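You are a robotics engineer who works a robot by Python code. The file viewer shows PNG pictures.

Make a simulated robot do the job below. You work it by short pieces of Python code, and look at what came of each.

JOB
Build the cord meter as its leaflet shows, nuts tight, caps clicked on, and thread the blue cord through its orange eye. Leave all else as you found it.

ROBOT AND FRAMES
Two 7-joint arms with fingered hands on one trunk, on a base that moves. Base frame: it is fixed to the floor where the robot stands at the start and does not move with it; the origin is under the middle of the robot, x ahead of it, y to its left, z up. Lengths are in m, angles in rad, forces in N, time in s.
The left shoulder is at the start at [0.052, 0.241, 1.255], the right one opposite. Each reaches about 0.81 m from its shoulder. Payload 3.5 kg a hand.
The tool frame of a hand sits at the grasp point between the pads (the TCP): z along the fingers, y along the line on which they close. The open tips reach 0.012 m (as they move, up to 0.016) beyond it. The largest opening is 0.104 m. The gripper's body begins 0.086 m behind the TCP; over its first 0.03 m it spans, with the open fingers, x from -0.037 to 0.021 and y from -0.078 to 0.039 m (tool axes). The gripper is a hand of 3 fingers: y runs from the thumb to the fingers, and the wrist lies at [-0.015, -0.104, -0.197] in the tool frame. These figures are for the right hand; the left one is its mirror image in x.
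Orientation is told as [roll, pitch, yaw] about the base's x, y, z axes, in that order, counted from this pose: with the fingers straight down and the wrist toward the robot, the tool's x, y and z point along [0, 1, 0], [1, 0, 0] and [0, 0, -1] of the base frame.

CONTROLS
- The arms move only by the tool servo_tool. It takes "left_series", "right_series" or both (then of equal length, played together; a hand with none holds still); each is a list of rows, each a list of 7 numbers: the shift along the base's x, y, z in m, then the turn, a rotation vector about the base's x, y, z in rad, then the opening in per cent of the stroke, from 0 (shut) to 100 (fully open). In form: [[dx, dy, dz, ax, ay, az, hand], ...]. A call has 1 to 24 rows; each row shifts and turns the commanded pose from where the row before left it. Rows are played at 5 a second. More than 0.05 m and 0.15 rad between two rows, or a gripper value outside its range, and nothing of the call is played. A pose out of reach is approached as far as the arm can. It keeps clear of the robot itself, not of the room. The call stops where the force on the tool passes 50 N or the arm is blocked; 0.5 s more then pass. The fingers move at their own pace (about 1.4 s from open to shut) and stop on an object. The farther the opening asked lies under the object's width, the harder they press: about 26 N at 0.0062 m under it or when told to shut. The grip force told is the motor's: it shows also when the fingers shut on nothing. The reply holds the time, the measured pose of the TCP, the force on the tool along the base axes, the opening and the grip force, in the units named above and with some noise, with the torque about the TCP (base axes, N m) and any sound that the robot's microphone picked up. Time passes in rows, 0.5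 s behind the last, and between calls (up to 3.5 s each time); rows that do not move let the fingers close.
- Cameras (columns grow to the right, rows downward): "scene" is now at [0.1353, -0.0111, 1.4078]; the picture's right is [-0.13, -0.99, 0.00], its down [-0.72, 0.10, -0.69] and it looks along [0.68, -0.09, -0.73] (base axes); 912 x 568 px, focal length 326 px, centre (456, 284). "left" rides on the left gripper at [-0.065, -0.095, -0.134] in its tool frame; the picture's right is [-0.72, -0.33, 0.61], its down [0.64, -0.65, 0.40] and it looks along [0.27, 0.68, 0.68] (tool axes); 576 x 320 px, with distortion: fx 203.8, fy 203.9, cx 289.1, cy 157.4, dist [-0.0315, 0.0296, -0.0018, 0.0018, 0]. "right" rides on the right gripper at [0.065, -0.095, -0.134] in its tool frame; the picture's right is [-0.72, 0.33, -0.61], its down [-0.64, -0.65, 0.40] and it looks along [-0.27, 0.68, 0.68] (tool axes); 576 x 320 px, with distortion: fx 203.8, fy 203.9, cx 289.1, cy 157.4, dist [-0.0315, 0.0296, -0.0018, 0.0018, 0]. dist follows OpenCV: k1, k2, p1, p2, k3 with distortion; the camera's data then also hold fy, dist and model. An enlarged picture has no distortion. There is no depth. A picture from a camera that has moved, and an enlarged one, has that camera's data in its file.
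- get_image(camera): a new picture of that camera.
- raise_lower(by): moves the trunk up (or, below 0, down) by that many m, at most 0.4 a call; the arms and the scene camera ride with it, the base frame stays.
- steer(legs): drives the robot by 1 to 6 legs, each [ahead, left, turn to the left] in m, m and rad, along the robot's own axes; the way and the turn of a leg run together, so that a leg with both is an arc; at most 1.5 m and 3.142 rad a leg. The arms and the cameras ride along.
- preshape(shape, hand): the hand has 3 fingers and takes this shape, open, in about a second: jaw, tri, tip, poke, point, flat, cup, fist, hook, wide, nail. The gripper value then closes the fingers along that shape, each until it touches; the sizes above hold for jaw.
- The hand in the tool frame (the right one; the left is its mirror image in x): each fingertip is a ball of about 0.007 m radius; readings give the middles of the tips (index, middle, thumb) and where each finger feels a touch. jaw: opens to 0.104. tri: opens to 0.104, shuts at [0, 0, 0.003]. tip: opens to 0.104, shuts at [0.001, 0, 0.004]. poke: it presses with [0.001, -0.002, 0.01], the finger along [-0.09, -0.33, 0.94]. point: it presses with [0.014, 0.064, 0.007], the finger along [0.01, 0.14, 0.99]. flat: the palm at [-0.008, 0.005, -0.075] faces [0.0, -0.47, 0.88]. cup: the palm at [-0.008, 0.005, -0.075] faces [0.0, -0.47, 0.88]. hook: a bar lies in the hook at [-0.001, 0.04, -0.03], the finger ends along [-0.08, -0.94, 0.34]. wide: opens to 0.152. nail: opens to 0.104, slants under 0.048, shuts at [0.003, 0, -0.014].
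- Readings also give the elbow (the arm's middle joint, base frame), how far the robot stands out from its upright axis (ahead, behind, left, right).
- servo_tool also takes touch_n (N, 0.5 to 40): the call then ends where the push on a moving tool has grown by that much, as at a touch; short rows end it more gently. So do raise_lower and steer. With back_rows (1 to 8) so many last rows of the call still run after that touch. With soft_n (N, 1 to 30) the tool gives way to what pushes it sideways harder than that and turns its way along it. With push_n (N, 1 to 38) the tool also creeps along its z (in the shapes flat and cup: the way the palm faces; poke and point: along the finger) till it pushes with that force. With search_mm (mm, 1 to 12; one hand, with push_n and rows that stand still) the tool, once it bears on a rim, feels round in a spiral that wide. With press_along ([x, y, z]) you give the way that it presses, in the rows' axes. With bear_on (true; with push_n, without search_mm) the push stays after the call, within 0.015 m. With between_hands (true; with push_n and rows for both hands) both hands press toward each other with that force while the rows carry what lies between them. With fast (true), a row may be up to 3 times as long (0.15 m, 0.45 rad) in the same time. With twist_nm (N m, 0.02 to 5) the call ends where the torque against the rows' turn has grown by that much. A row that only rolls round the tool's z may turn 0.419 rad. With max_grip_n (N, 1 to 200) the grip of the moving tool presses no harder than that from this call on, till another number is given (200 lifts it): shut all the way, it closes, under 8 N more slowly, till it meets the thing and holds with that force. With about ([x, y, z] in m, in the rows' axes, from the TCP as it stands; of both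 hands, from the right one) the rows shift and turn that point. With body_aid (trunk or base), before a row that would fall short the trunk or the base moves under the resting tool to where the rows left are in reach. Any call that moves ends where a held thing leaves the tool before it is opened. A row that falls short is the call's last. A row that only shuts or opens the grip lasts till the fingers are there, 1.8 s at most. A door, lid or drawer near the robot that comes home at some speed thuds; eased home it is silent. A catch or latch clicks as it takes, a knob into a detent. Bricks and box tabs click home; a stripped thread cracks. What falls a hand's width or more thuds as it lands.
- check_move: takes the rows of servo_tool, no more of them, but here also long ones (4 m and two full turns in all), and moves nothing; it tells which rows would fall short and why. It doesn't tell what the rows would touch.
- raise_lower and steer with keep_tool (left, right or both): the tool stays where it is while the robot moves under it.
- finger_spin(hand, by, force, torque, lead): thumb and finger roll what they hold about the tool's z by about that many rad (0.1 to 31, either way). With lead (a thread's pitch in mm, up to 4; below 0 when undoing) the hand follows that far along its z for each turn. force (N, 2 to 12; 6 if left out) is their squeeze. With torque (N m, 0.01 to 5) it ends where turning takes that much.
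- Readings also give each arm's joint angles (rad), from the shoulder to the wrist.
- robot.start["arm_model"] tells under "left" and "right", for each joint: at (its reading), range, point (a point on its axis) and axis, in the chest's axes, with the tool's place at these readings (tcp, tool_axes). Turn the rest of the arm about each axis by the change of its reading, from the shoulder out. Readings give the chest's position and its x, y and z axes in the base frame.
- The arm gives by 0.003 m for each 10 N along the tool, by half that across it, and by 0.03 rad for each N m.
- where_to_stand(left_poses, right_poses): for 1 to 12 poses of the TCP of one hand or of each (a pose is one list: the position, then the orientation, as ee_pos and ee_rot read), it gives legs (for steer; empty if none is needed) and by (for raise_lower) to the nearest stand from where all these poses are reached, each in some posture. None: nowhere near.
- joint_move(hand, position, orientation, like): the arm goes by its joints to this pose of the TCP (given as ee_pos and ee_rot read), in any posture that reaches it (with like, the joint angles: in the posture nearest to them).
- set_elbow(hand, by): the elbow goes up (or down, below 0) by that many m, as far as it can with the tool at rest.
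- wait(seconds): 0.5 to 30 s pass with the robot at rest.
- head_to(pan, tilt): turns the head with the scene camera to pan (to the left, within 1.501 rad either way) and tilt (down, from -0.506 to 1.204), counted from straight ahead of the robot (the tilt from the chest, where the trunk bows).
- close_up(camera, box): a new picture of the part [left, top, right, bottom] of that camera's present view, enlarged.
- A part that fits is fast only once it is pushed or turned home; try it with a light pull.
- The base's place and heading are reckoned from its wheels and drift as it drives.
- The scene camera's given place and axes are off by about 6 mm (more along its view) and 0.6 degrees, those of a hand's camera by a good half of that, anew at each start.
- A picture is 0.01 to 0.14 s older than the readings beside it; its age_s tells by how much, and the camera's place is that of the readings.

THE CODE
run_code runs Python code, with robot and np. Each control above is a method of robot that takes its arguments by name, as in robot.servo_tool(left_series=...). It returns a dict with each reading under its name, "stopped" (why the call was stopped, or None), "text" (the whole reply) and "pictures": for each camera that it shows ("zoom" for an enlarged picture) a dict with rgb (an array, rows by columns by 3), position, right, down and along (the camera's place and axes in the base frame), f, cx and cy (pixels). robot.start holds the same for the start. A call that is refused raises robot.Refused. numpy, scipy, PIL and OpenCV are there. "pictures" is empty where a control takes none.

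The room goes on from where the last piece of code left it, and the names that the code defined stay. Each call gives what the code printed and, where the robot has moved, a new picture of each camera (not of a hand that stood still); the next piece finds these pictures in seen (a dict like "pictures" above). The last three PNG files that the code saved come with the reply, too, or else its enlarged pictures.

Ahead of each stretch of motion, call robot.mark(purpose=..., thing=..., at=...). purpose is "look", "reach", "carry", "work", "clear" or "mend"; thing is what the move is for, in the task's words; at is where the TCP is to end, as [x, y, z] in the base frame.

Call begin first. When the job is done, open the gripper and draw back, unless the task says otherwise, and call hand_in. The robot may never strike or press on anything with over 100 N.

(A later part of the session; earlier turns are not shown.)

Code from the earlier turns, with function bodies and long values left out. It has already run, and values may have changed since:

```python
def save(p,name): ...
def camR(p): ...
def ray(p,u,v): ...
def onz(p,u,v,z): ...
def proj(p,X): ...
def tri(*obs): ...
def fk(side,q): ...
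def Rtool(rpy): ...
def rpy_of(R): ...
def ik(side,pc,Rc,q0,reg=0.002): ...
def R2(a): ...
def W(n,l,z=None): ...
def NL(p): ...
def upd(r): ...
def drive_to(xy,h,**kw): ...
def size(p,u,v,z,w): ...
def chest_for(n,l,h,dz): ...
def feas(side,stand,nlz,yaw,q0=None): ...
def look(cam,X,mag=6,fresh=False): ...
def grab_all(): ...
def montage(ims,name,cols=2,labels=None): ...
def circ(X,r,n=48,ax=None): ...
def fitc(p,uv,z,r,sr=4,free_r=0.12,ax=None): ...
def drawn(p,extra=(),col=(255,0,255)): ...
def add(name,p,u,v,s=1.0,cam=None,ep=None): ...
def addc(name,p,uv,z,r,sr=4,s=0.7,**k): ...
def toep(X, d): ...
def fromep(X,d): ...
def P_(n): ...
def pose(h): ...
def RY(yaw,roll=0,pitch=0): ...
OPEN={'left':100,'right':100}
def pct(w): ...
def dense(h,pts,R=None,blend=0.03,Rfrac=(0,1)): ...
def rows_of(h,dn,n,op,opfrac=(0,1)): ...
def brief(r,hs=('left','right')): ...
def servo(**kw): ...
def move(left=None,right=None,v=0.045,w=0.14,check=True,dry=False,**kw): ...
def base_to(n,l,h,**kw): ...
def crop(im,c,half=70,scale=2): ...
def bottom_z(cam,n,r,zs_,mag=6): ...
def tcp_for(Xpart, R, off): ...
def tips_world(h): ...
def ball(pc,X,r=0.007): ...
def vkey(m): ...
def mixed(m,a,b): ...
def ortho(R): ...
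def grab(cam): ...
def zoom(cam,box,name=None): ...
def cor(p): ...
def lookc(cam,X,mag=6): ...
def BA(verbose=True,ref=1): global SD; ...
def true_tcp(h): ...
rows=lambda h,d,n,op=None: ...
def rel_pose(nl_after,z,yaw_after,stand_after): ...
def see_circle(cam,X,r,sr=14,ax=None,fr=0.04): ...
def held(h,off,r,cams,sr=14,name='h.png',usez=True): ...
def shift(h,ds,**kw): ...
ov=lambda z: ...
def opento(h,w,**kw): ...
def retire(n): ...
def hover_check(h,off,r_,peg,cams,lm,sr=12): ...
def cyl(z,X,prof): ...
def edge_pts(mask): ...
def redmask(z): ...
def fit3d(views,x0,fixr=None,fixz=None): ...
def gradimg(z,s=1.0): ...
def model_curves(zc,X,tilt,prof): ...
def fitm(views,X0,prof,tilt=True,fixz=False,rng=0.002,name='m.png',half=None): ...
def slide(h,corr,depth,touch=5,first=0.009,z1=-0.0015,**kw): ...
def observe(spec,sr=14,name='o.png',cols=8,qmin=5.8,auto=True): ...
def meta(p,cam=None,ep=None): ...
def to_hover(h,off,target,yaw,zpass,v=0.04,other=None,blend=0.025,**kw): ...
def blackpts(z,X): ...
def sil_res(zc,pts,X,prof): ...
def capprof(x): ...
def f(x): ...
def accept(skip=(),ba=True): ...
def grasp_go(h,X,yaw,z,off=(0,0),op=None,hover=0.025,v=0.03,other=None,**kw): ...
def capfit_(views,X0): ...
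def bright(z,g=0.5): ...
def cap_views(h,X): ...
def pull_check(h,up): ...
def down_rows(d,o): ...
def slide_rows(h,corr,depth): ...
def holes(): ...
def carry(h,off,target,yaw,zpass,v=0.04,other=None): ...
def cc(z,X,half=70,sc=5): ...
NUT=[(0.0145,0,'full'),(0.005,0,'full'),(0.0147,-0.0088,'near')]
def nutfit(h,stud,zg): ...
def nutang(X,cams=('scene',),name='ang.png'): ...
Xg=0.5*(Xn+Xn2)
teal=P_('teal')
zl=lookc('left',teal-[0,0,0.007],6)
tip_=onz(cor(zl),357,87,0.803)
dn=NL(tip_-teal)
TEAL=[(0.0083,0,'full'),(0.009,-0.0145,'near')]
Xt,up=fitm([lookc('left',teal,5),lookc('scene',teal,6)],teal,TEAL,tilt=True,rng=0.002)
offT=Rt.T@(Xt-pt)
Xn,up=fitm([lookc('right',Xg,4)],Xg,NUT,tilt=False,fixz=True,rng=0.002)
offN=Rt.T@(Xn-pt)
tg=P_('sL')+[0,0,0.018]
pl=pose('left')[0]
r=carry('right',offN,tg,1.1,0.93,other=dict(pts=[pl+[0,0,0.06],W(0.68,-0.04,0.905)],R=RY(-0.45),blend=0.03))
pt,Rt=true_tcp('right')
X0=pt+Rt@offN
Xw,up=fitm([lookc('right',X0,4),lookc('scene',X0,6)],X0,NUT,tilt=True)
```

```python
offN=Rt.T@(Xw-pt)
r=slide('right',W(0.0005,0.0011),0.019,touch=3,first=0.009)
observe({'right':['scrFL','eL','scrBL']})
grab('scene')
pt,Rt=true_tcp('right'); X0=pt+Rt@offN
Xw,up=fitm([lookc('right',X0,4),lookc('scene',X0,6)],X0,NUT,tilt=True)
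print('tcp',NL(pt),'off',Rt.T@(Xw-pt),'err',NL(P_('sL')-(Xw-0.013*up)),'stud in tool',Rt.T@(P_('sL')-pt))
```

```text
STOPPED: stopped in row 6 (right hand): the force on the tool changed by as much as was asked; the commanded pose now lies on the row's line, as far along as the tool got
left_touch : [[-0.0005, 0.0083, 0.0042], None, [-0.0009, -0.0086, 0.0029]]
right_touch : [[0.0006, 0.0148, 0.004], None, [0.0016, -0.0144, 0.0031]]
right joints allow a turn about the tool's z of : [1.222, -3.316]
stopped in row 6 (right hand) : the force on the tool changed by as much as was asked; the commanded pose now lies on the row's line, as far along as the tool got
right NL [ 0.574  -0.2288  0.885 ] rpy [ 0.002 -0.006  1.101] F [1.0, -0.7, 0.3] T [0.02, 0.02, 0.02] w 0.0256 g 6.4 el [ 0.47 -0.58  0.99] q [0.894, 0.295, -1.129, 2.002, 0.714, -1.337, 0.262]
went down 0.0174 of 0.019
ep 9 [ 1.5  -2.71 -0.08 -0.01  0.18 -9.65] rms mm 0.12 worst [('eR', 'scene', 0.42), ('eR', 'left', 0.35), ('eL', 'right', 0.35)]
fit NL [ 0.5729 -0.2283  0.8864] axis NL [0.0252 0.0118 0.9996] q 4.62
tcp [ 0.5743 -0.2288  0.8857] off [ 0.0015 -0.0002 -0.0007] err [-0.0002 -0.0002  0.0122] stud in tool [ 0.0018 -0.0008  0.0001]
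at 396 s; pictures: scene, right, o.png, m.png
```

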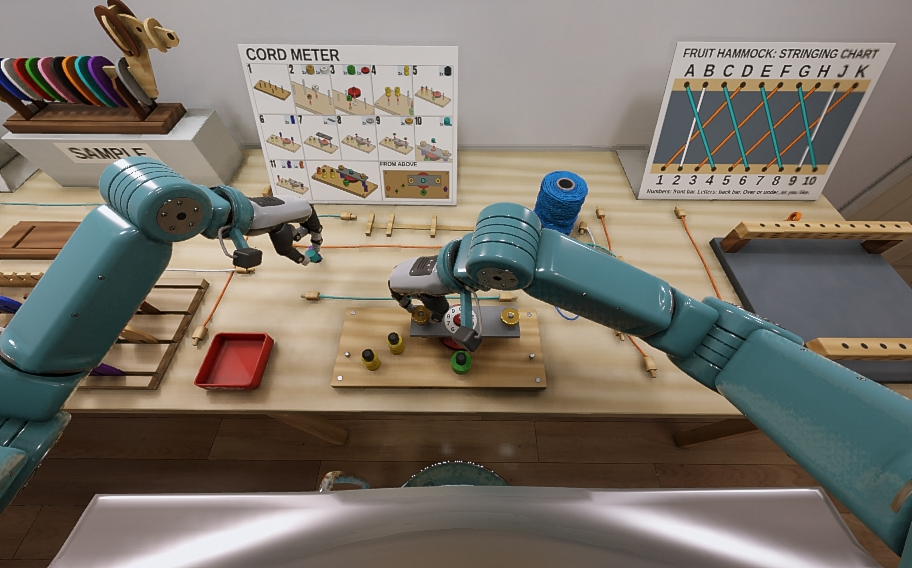

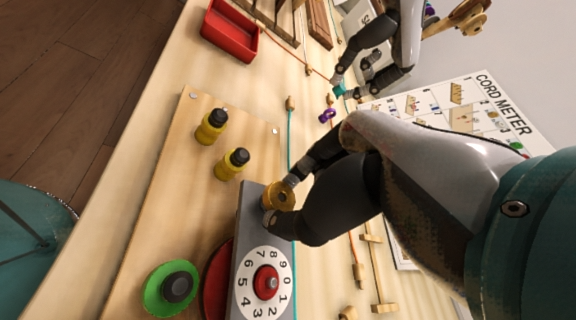

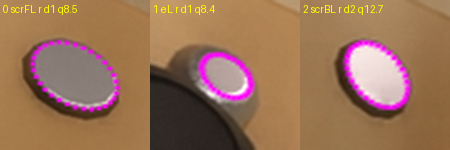

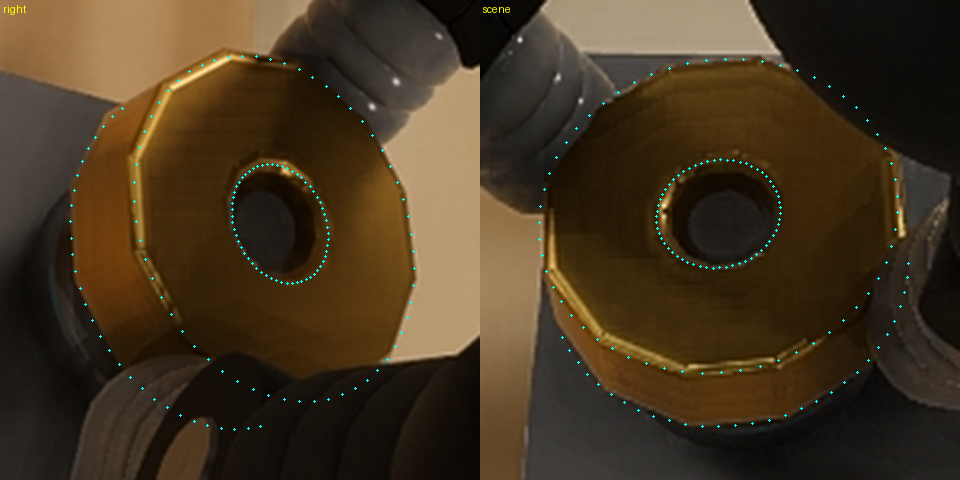

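```python
robot.mark(purpose='work',thing='brass nut on the left stud: screw tight',at=list(map(float,P_('sL')+[0,0,-0.004])))
d=Rt@np.array([0.0016,-0.0004,0]); d[2]=0.0005
r=servo(right_series=[[d[0],d[1],d[2],0,0,0,pct(0.031)]])
r=upd(robot.finger_spin(hand='right',by=24,force=8,torque=0.15,lead=1.5)); brief(r,['right']); print(r['time'])
OPEN['right']=pct(r['right_width'])
observe({'right':['scrFL','eL','scrBL']}); grab('scene')
X0=P_('sL').copy(); X0[2]=pose('right')[0][2]+0.001
Xw,up=fitm([lookc('right',X0,4),lookc('scene',X0,6)],X0,NUT,tilt=True,rng=0.0008); print(NL(true_tcp('right')[0]))
```

```text
STOPPED: the twist at the wrist rose to the torque asked for
left_mean force : [0.04, -0.11, -0.14]
left_touch : [[-0.0008, 0.0076, 0.0044], None, [-0.0001, -0.0087, 0.0025]]
right_mean force : [0.35, 0.17, 0.04]
fingers rolled : 20.159
strokes : 29
right NL [ 0.5734 -0.2283  0.882 ] rpy [ 0.004 -0.003  0.123] F [-0.2, 0.5, 0.5] T [-0.01, -0.01, 0.0] w 0.0294 g 0.0 el [ 0.43 -0.5   0.95] q [0.707, 0.024, -1.168, 2.005, -0.023, -1.88, 1.056]
469.9
ep 9 [ 1.49 -2.69 -0.07  0.01  0.18 -9.67] rms mm 0.12 worst [('eR', 'scene', 0.42), ('eR', 'left', 0.35), ('eL', 'right', 0.35)]
fit NL [ 0.5723 -0.2287  0.8822] axis NL [ 0.0013 -0.0651  0.9979] q 3.56
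[ 0.5736 -0.2288  0.8815]
at 470 s; pictures: scene, right, o.png, m.png
```

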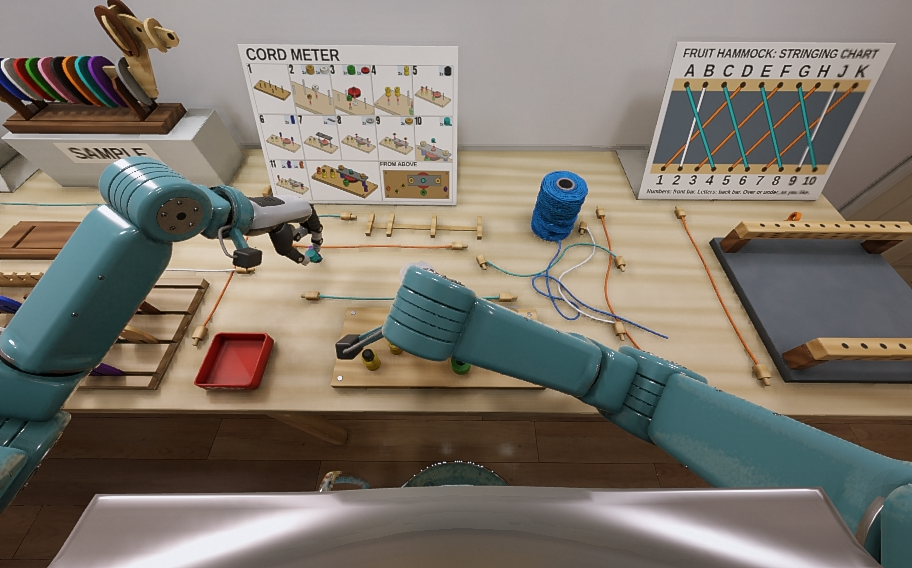

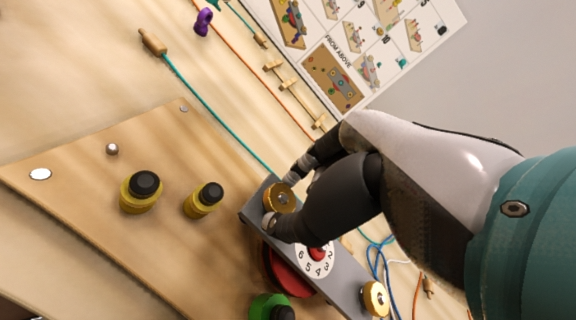

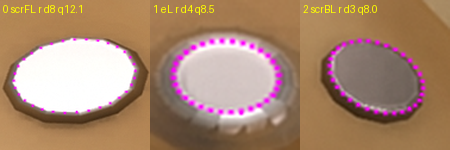

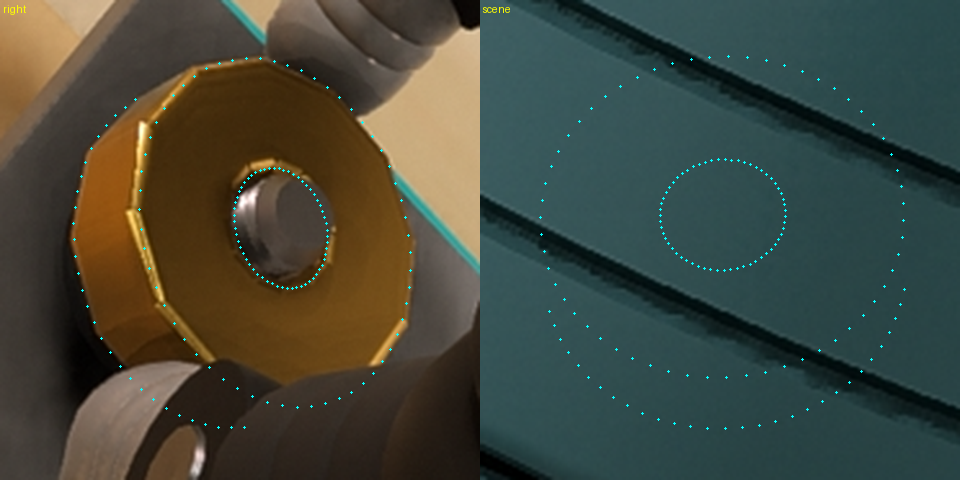

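```python
XL=np.r_[P_('sL')[:2],0.8824]
a0=nutang(XL,('right',))
pt,_=true_tcp('right'); d=XL+[0,0,0.018]-pt
r=shift('right',[d],R=RY(1.25),op=pct(0.07),Rfrac=(0.15,1),w=0.15)
r=upd(robot.preshape(shape='tri',hand='right')); OPEN['right']=100
observe({'right':['scrFL','eL','scrBL'],'scene':['scrFL','scrFR','eL','eR','scrBL']})
pt,Rt=true_tcp('right'); d=tcp_for(XL,Rt,(0,0.0005))-pt; d[2]=0.8812-pt[2]; print(NL(d))
rr=[[d[0],d[1],d[2]*0.1,0,0,0,70],[0,0,d[2]*0.2,0,0,0,50],[0,0,d[2]*0.3,0,0,0,42],[0,0,d[2]*0.25,0,0,0,40],[0,0,d[2]*0.15,0,0,0,38]]
r=servo(right_series=rr+[[0,0,0,0,0,0,0]],max_grip_n=24); brief(r,['right'])
observe({'right':['scrFL','eL','scrBL']}); grab('scene'); a1=nutang(XL,('scene','right'))
```

```text
right vertex angle 8.3 r 14.13 q 4.94
left_touch : [[-0.0006, 0.0087, 0.0047], None, [-0.0002, -0.0086, 0.0027]]
right joints allow a turn about the tool's z of : [1.222, -3.142]
right NL [ 0.5724 -0.2281  0.9012] rpy [-0.004  0.002  1.248] F [0.7, -0.4, 0.2] T [0.02, 0.01, 0.0] w 0.0689 g 0.1 el [ 0.47 -0.58  1.  ] q [0.92, 0.279, -1.084, 1.981, 0.841, -1.361, 0.096]
ep 9 [ 1.49 -2.69 -0.07  0.    0.18 -9.67] rms mm 0.12 worst [('eR', 'scene', 0.42), ('eR', 'left', 0.36), ('eL', 'right', 0.35)]
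[ 0.     -0.001  -0.0198]
left_touch : [[-0.0008, 0.009, 0.0042], None, [-0.0012, -0.0089, 0.0033]]
right_touch : [[0.007, 0.0127, 0.0046], [-0.0085, 0.0126, 0.0038], [-0.0012, -0.0129, 0.0024]]
right joints allow a turn about the tool's z of : [1.396, -3.142]
right NL [ 0.5717 -0.2306  0.8798] rpy [-0.004  0.002  1.246] F [-1.5, 1.1, 0.5] T [0.01, -0.01, -0.02] w 0.021 g 18.1 el [ 0.47 -0.59  0.99] q [0.883, 0.291, -1.103, 1.958, 0.813, -1.312, 0.072]
drop eL right 0.77
ep 9 [ 1.49 -2.69 -0.06  0.02  0.18 -9.69] rms mm 0.12 worst [('eR', 'scene', 0.42), ('eR', 'left', 0.36), ('eL', 'right', 0.35)]
scene vertex angle 9.4 r 14.45 q 3.49
right vertex angle 9.5 r 14.55 q 3.54
at 479 s; pictures: scene, right, o.png, ang.png
```

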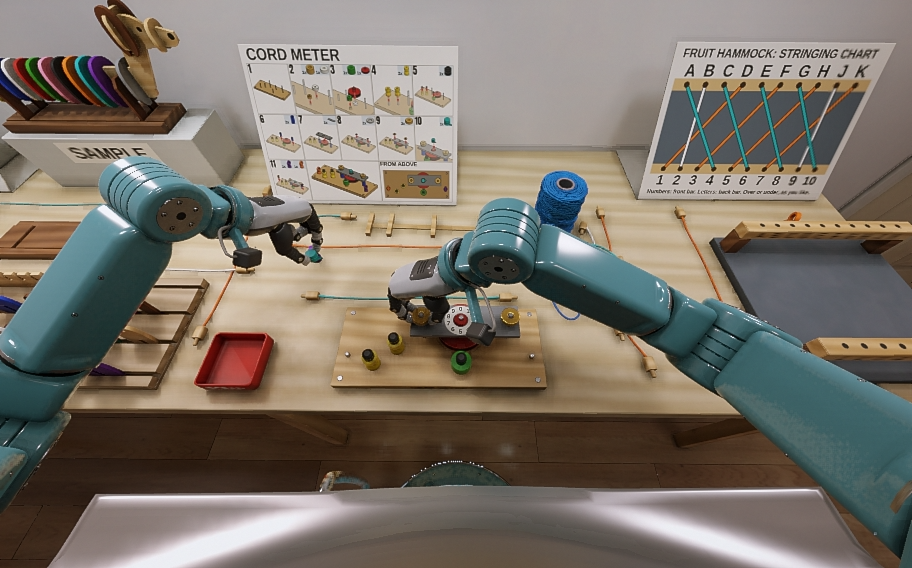

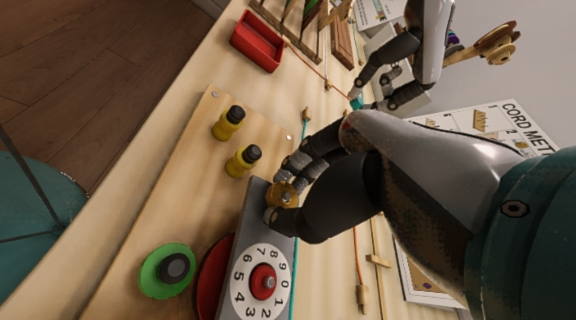

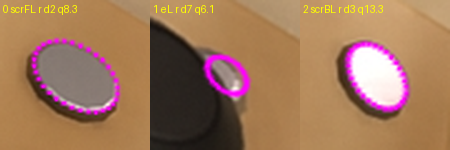

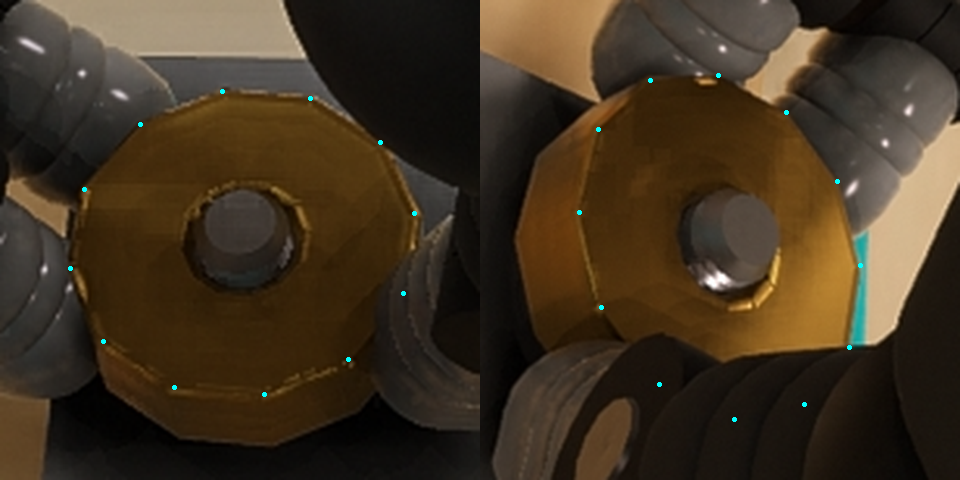

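```python
r=servo(right_series=[[0,0,0,0,0,-0.05,0]]*15,twist_nm=0.42,max_grip_n=200); brief(r,['right']); print(r['right_fingertips'])
observe({'right':['scrFL','eL','scrBL']}); grab('scene'); a2=nutang(XL,('right',))
```

```text
STOPPED: stopped in row 11 (right hand): the torque grew by the amount asked; the commanded pose is now the measured one
left_touch : [[-0.0008, 0.0088, 0.0042], None, [-0.0004, -0.0087, 0.0022]]
right_touch : [[0.0059, 0.0131, 0.0039], [-0.0072, 0.0151, 0.0043], [-0.0009, -0.0128, 0.0021]]
right joints allow a turn about the tool's z of : [0.873, -3.665]
stopped in row 11 (right hand) : the torque grew by the amount asked; the commanded pose is now the measured one
right NL [ 0.5706 -0.2274  0.8795] rpy [0.005 0.002 0.762] F [-0.2, 0.0, 0.3] T [0.03, 0.01, 0.38] w 0.0173 g 25.7 el [ 0.44 -0.56  0.96] q [0.771, 0.209, -1.112, 2.063, 0.394, -1.524, 0.562]
[[0.0089, 0.015, 0.0035], [-0.0102, 0.0182, 0.0036], [-0.0017, -0.0179, 0.003]]
ep 9 [ 1.5  -2.7  -0.06  0.02  0.18 -9.68] rms mm 0.12 worst [('eR', 'scene', 0.42), ('eR', 'left', 0.36), ('eL', 'right', 0.34)]
right vertex angle 29.2 r 14.68 q 4.21
at 483 s; pictures: scene, right, o.png, ang.png
```

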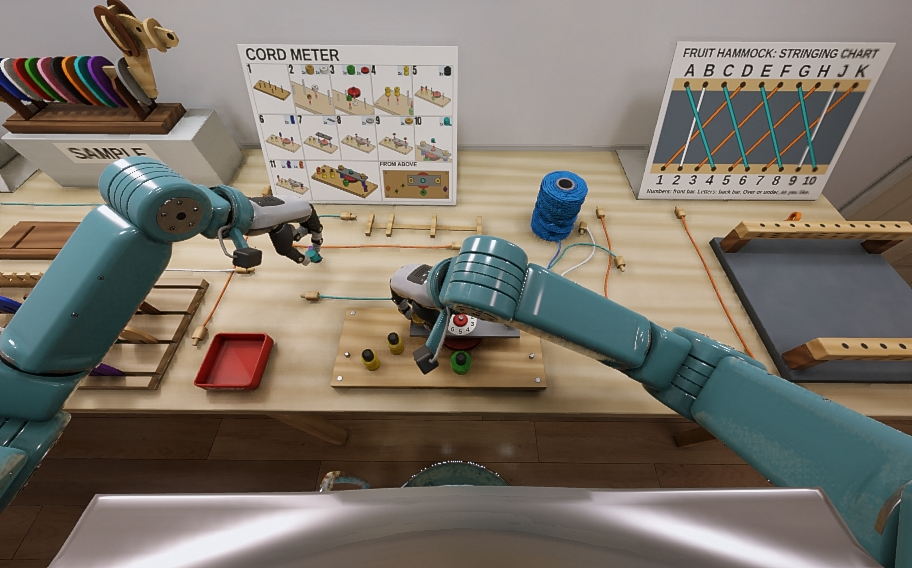

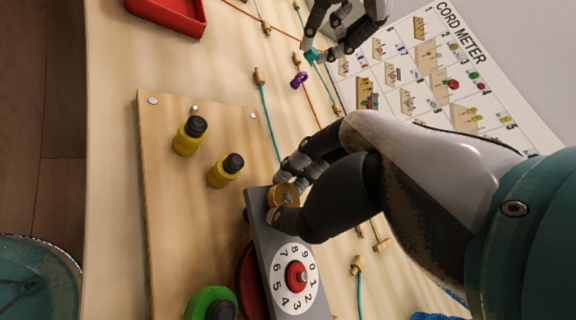

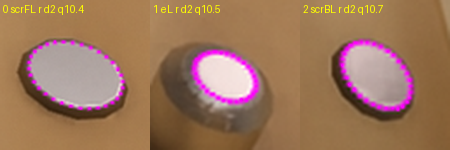

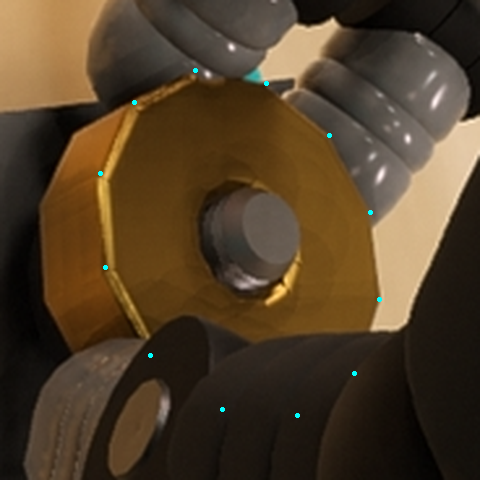

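```python
pin=np.r_[P_('ax')[:2],0.878]; print(NL(pin))
grab('left')
zr=lookc('right',pin,6); zs=lookc('scene',pin,6)
pt,Rt=true_tcp('left'); X0=pt+Rt@np.array([0,-0.0005,-0.001])
zl=lookc('left',X0-[0,0,0.007],5); zr2=lookc('right',X0-[0,0,0.007],6)
montage([zr,zs],'a.png',2)
Xt,up=fitm([zl,zr2,lookc('scene',X0-[0,0,0.007],6)],X0,TEAL,tilt=True,rng=0.002); offT=Rt.T@(Xt-pt); print(offT)
```

```text
[ 0.5708 -0.2915  0.878 ]
fit NL [ 0.68   -0.0417  0.906 ] axis NL [ 0.0214 -0.0429  0.9989] q 5.97
[-0.0007  0.0005 -0.0007]
at 483 s; pictures: a.png, m.png
```

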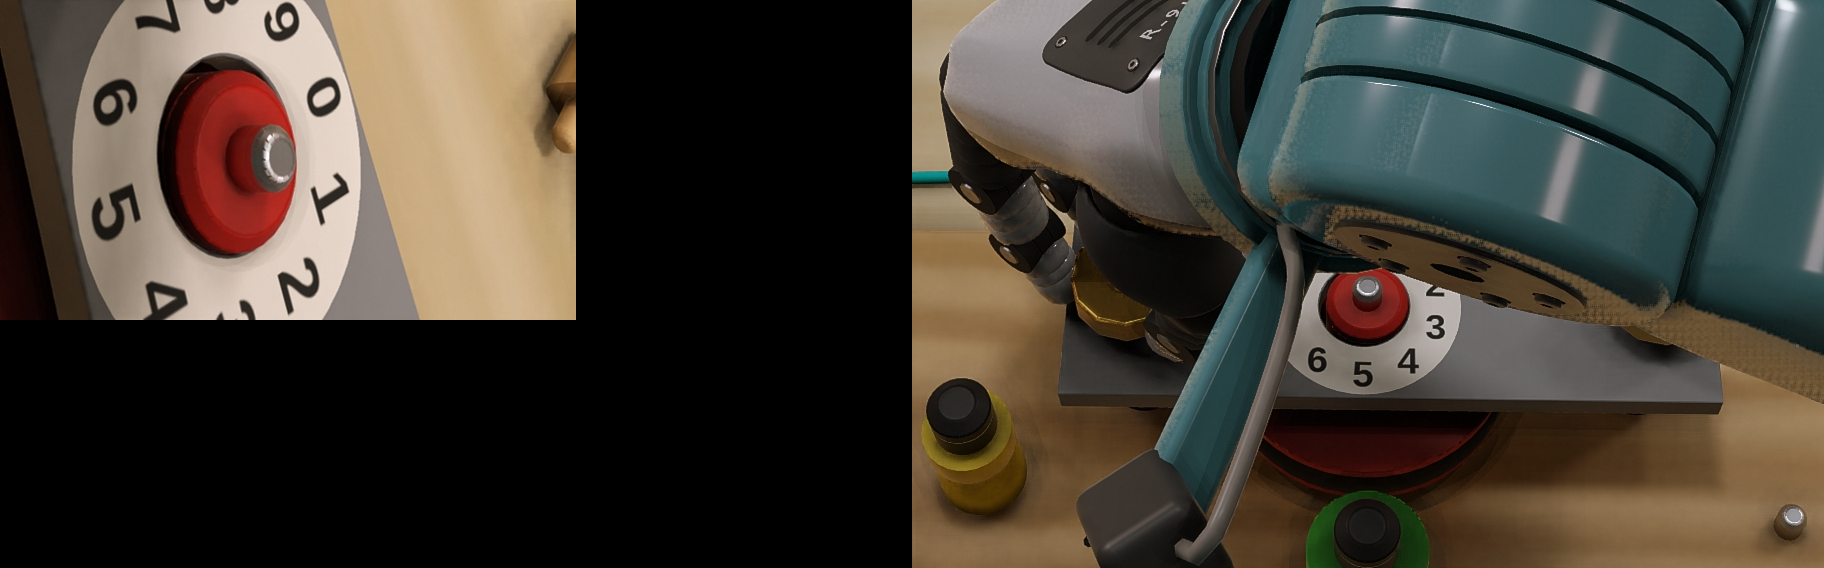

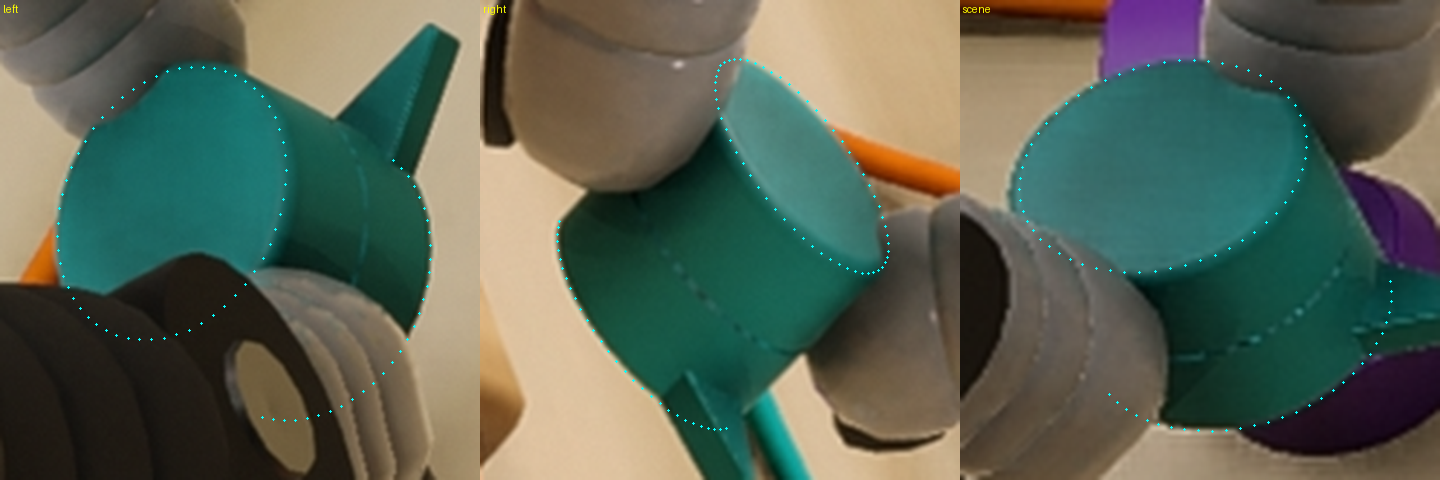

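```python
X,e=tri((cor(zr),279,157),(cor(zs),454,287)); print(NL(X),e)
ob=[]
for cam in('right','scene'):
    zc,c,rr,q,t=see_circle(cam,X,0.002,6); ob.append((zc,c[0],c[1])); print(cam,c,rr,q)
pin,e=tri(*ob); print(NL(pin),e)
# boss top
print(NL(onz(cor(zr),226,160,0.870)), NL(onz(cor(zs),453,305,0.870)))
robot.mark(purpose='clear',thing='brass nut on the left stud',at=list(map(float,W(0.575,-0.47,0.93))))
r=servo(right_series=[[0,0,0,0,0,0,pct(0.042)]],max_grip_n=9)
pr=pose('right')[0]; pl=pose('left')[0]; grab('left'); pt,Rt=true_tcp('left')
Rn=RY(-0.45); tg=pin+[0,0,0.0145+0.005]; d=tg-Rn@offT-pt
robot.mark(purpose='carry',thing='teal pointer cap onto the wheel pin',at=list(map(float,tg)))
move(right=dict(pts=[pr+[0,0,0.05],W(0.58,-0.40,0.935),W(0.58,-0.47,0.925)],R=RY(1.15),op=pct(0.06),opfrac=(0.3,1)),left=dict(pts=[pl+d*[0.15,0.15,0]+[0,0,0.015],pl+d*[0.9,0.9,0]+[0,0,0.015],pl+d+[0,0,0.008],pl+d],R=Rn),dry=True)
```

```text
[ 0.5705 -0.2911  0.8767] [0.0001, 0.0001]
right [289.9608 160.7809] 0.0020733489615903924 7.036522599008544
scene [456.9966 285.1509] 0.0020799998007351235 7.611671919999814
[ 0.5701 -0.2912  0.8772] [0.0001, 0.0001]
[ 0.567 -0.29   0.87 ] [ 0.5687 -0.2908  0.87  ]
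8 rows every row is in reach
left fingertips at the last pose, as now bent (base frame): [[0.629, -0.172, 0.892], [0.616, -0.158, 0.954], [0.603, -0.165, 0.893]]
right fingertips at the last pose, as now bent (base frame): [[0.66, -0.312, 0.921], [0.678, -0.316, 0.921], [0.657, -0.371, 0.923]]
at 484 s; pictures: scene, right, 1448_zoom.png, 1449_zoom.png
```

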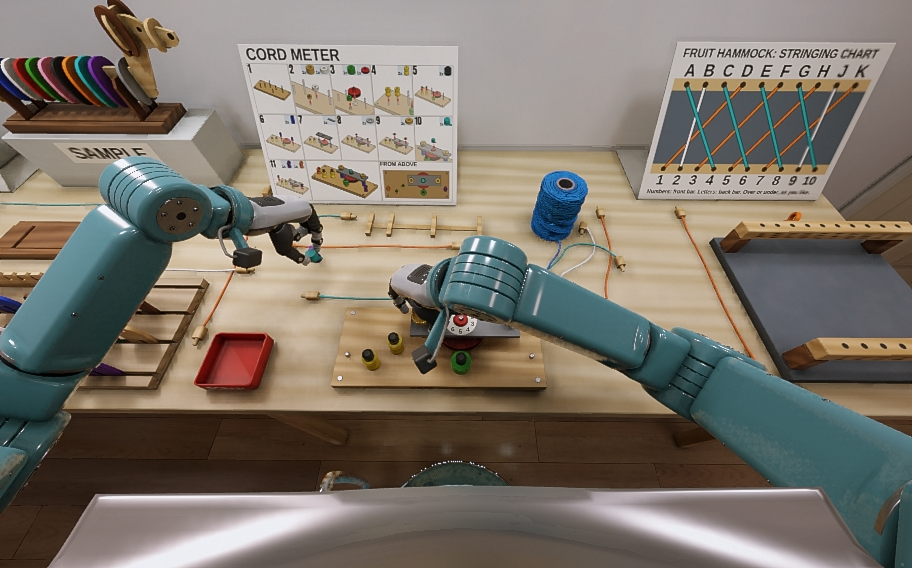

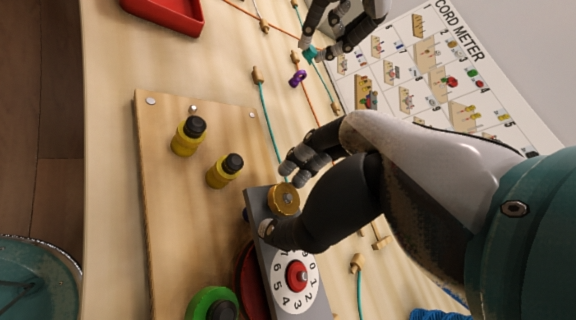

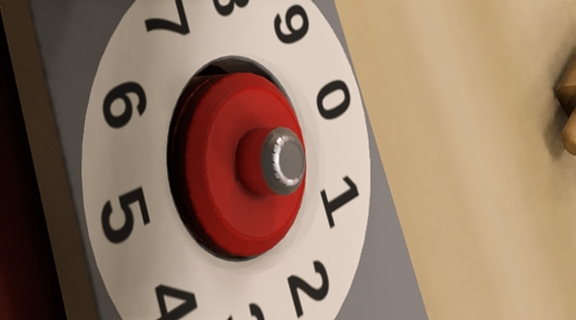

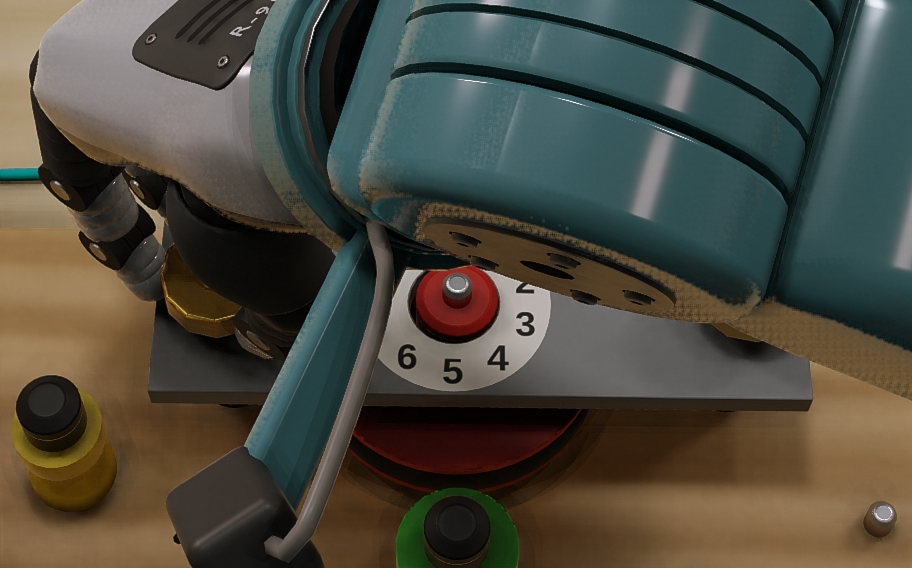

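```python
r=move(right=dict(pts=[pr+[0,0,0.05],W(0.58,-0.40,0.935),W(0.58,-0.47,0.925)],R=RY(1.15),op=pct(0.06),opfrac=(0.3,1)),left=dict(pts=[pl+d*[0.15,0.15,0]+[0,0,0.015],pl+d*[0.9,0.9,0]+[0,0,0.015],pl+d+[0,0,0.008],pl+d],R=Rn),v=0.035)
observe({'right':['scrFL','scrFR','eR','scrBR','sR','sL'],'left':['scrFR','eR','sR','scrBR','sL'],'scene':['scrFL','scrFR','eL','eR','scrBR','sR']})
pt,Rt=true_tcp('left'); X0=pt+Rt@offT
Xt,up=fitm([lookc('left',X0-[0,0,0.007],5),lookc('right',X0-[0,0,0.007],6)],X0,TEAL,tilt=True,rng=0.002)
print('off',Rt.T@(Xt-pt),'err',NL(pin-(Xt-0.0145*up)))
montage([lookc('right',pin+[0,0,0.005],6),lookc('left',pin+[0,0,0.005],5)],'a.png',2)
```

```text
left_touch : [[-0.0011, 0.009, 0.0033], None, [-0.0016, -0.0089, 0.0028]]
left joints allow a turn about the tool's z of : [4.189, -0.524]
right joints allow a turn about the tool's z of : [1.396, -3.316]
left NL [ 0.5691 -0.2895  0.8951] rpy [-0.005 -0.001 -0.448] F [-0.1, -0.4, -0.2] T [-0.03, 0.01, -0.02] w 0.0141 g 8.5 el [0.42 0.   0.94] q [0.654, 0.215, -1.007, 2.215, 0.187, -1.759, 0.726]
right NL [ 0.5797 -0.4708  0.9248] rpy [-0.002 -0.001  1.147] F [-0.4, 0.1, 0.4] T [-0.01, 0.02, 0.0] w 0.0599 g 0.0 el [ 0.36 -0.76  1.05] q [0.634, 0.993, -0.585, 2.225, 1.321, -1.236, -0.262]
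ep 9 [ 1.46 -2.7  -0.09  0.04  0.19 -9.69] rms mm 0.12 worst [('eR', 'scene', 0.42), ('eR', 'scene', 0.39), ('eR', 'scene', 0.35)]
fit NL [ 0.5695 -0.2904  0.897 ] axis NL [-0.0028 -0.0132  0.9999] q 5.22
off [-0.0012  0.     -0.0015] err [ 0.0006 -0.0011 -0.0053]
at 487 s; pictures: scene, right, left, o.png, m.png, a.png
```

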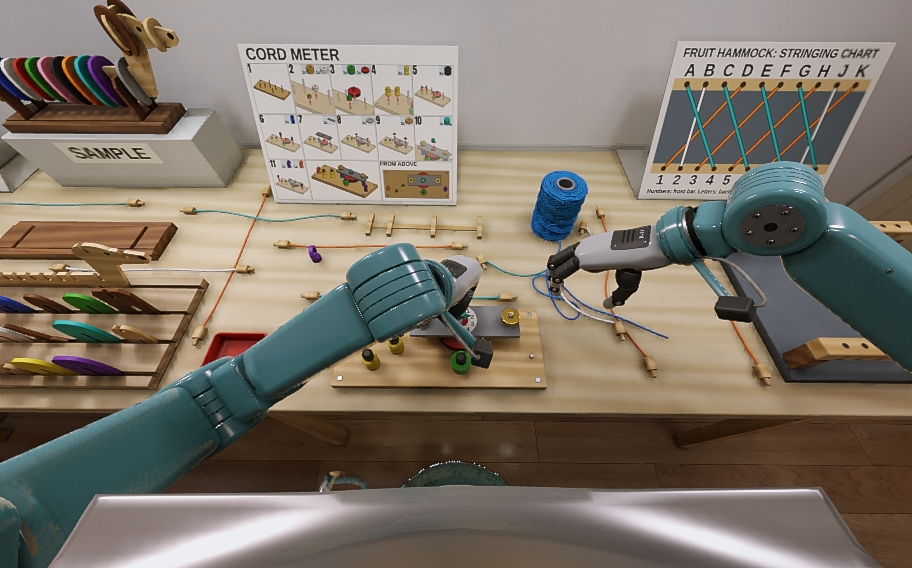

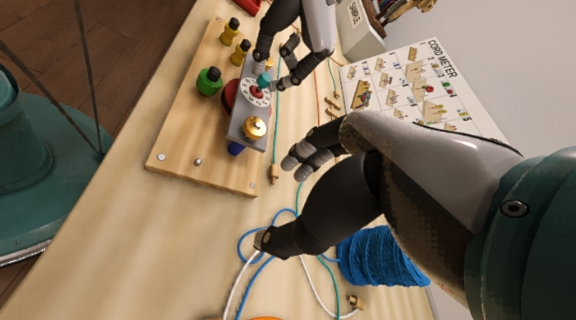

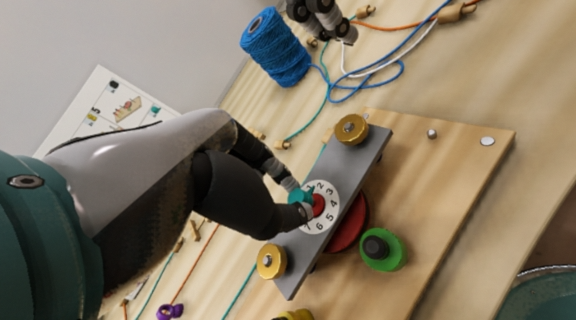

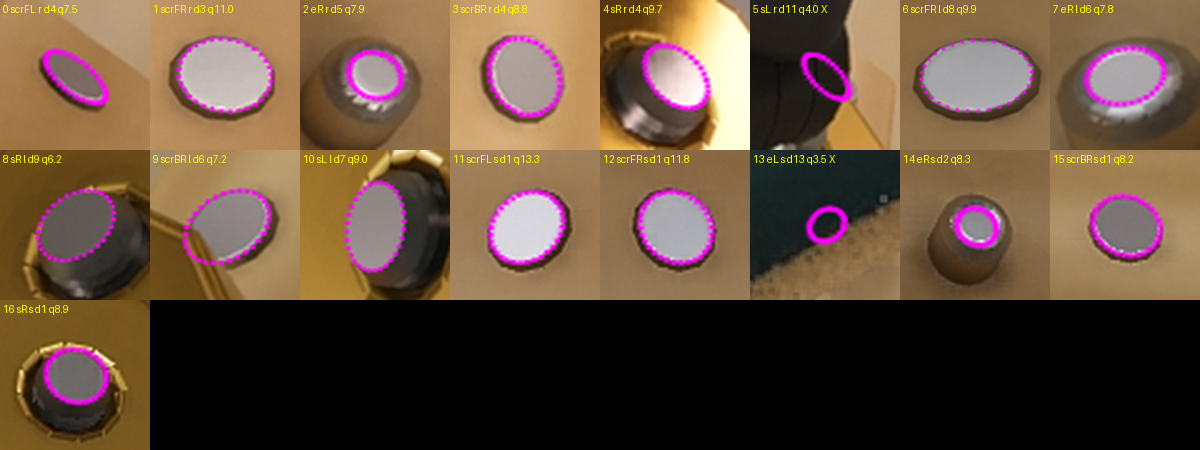

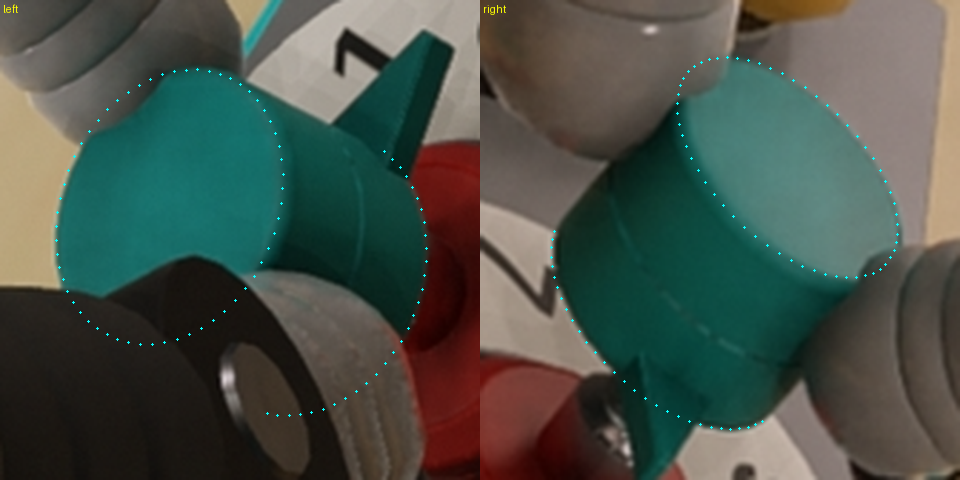

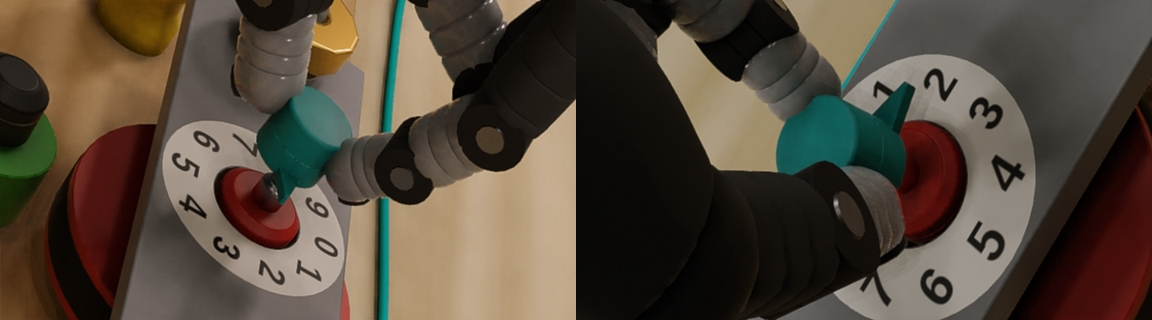

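```python
offT=Rt.T@(Xt-pt)
r=slide('left',W(0.0006,-0.0011),0.016,touch=6)
def tealfit():
    observe({'left':['scrFR','eR','sR','sL']}); grab('right')
    pt,Rt=true_tcp('left'); X0=pt+Rt@offT
    Xt,up=fitm([lookc('left',X0-[0,0,0.007],5),lookc('right',X0-[0,0,0.007],6)],X0,TEAL,tilt=True,rng=0.002)
    print('off',Rt.T@(Xt-pt),'err',NL(pin-(Xt-0.0145*up)))
    montage([lookc('right',pin,6),lookc('left',pin,5)],'a.png',2); return Xt,up
Xt,up=tealfit()
```

```text
left_touch : [[-0.0014, 0.0091, 0.0039], None, [-0.0015, -0.0085, 0.003]]
left joints allow a turn about the tool's z of : [4.014, -0.524]
heard : snap
left NL [ 0.5702 -0.2915  0.8825] rpy [ 0.004 -0.003 -0.449] F [0.0, 1.6, 4.2] T [-0.03, -0.01, -0.02] w 0.0141 g 9.6 el [0.41 0.   0.94] q [0.635, 0.223, -1.026, 2.187, 0.161, -1.717, 0.726]
went down 0.0126 of 0.016
ep 9 [ 1.47 -2.76 -0.09  0.06  0.18 -9.66] rms mm 0.12 worst [('eR', 'scene', 0.42), ('eR', 'scene', 0.39), ('eR', 'scene', 0.35)]
fit NL [ 0.5709 -0.2919  0.883 ] axis NL [-0.0131 -0.017   0.9998] q 4.53
off [-0.0008  0.0006 -0.0012] err [-0.001   0.0004  0.0087]
at 488 s; pictures: scene, left, o.png, m.png, a.png
```

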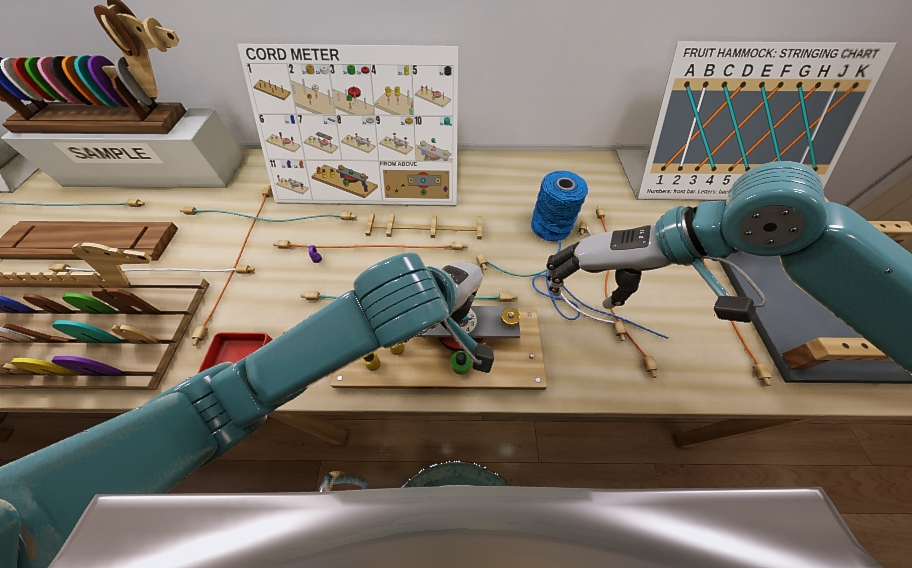

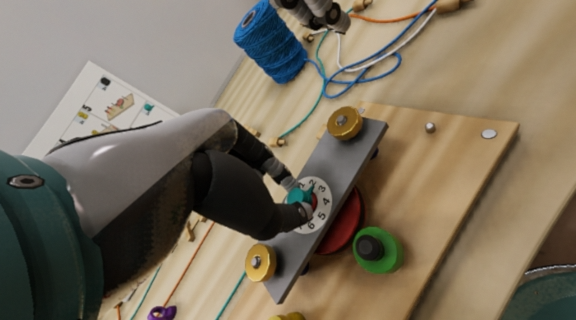

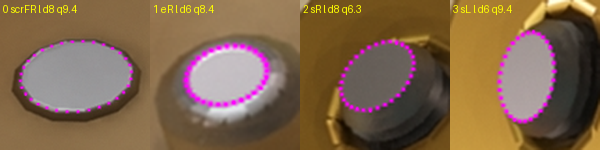

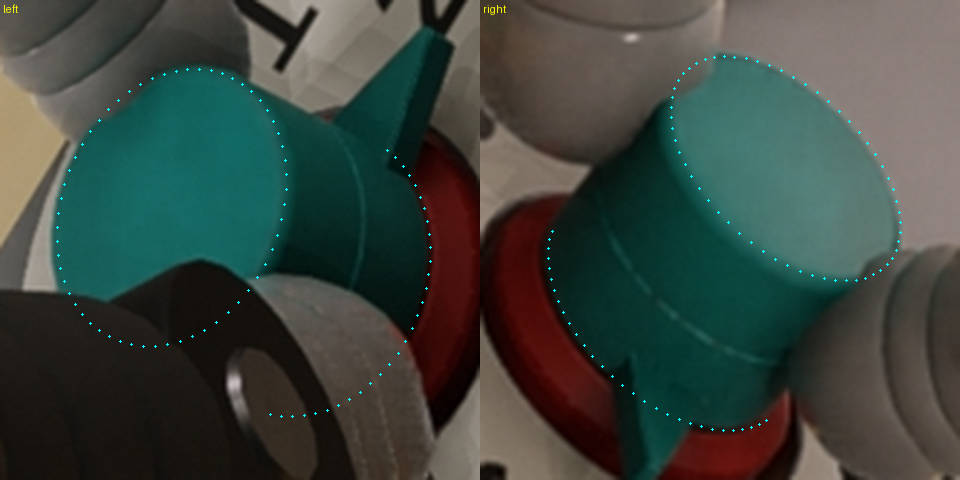

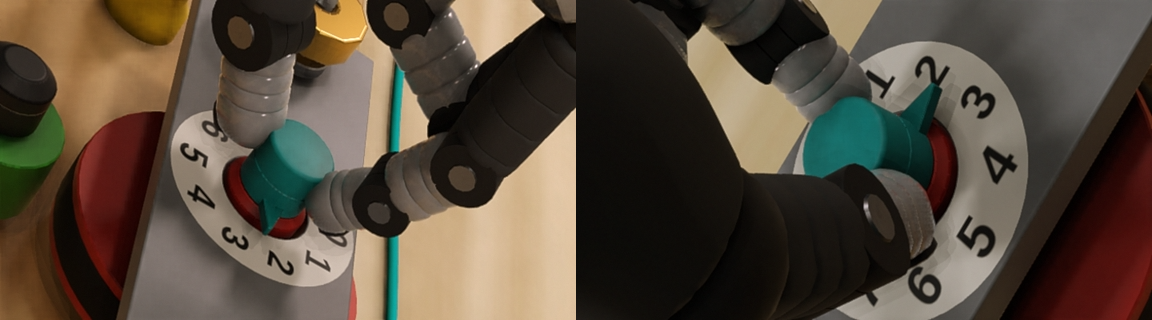

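```python
robot.mark(purpose='work',thing='teal pointer cap: light pull check',at=list(map(float,pose('left')[0]+[0,0,0.003])))
f=pull_check('left',0.006); print(f)
Xt,up=tealfit()
```

```text
left_mean force : [0.07, -0.09, -0.88]
left_touch : [[-0.0011, 0.0087, 0.0035], None, [-0.0013, -0.0089, 0.0028]]
right_mean force : [-0.18, 0.19, -0.33]
left joints allow a turn about the tool's z of : [4.014, -0.524]
left NL [ 0.5701 -0.2899  0.8869] rpy [ 0.003  0.001 -0.448] F [0.5, 0.1, -1.4] T [0.0, 0.0, 0.01] w 0.014 g 8.6 el [0.42 0.   0.94] q [0.641, 0.218, -1.021, 2.192, 0.168, -1.733, 0.723]
-0.88
ep 9 [ 1.45 -2.74 -0.08  0.07  0.17 -9.65] rms mm 0.12 worst [('eR', 'scene', 0.42), ('eR', 'scene', 0.39), ('eR', 'scene', 0.35)]
fit NL [ 0.571  -0.2917  0.8857] axis NL [ 0.0023 -0.0283  0.9996] q 4.61
off [-0.001   0.0008 -0.0001] err [-0.0009  0.0001  0.006 ]
at 490 s; pictures: scene, left, o.png, m.png, a.png
```

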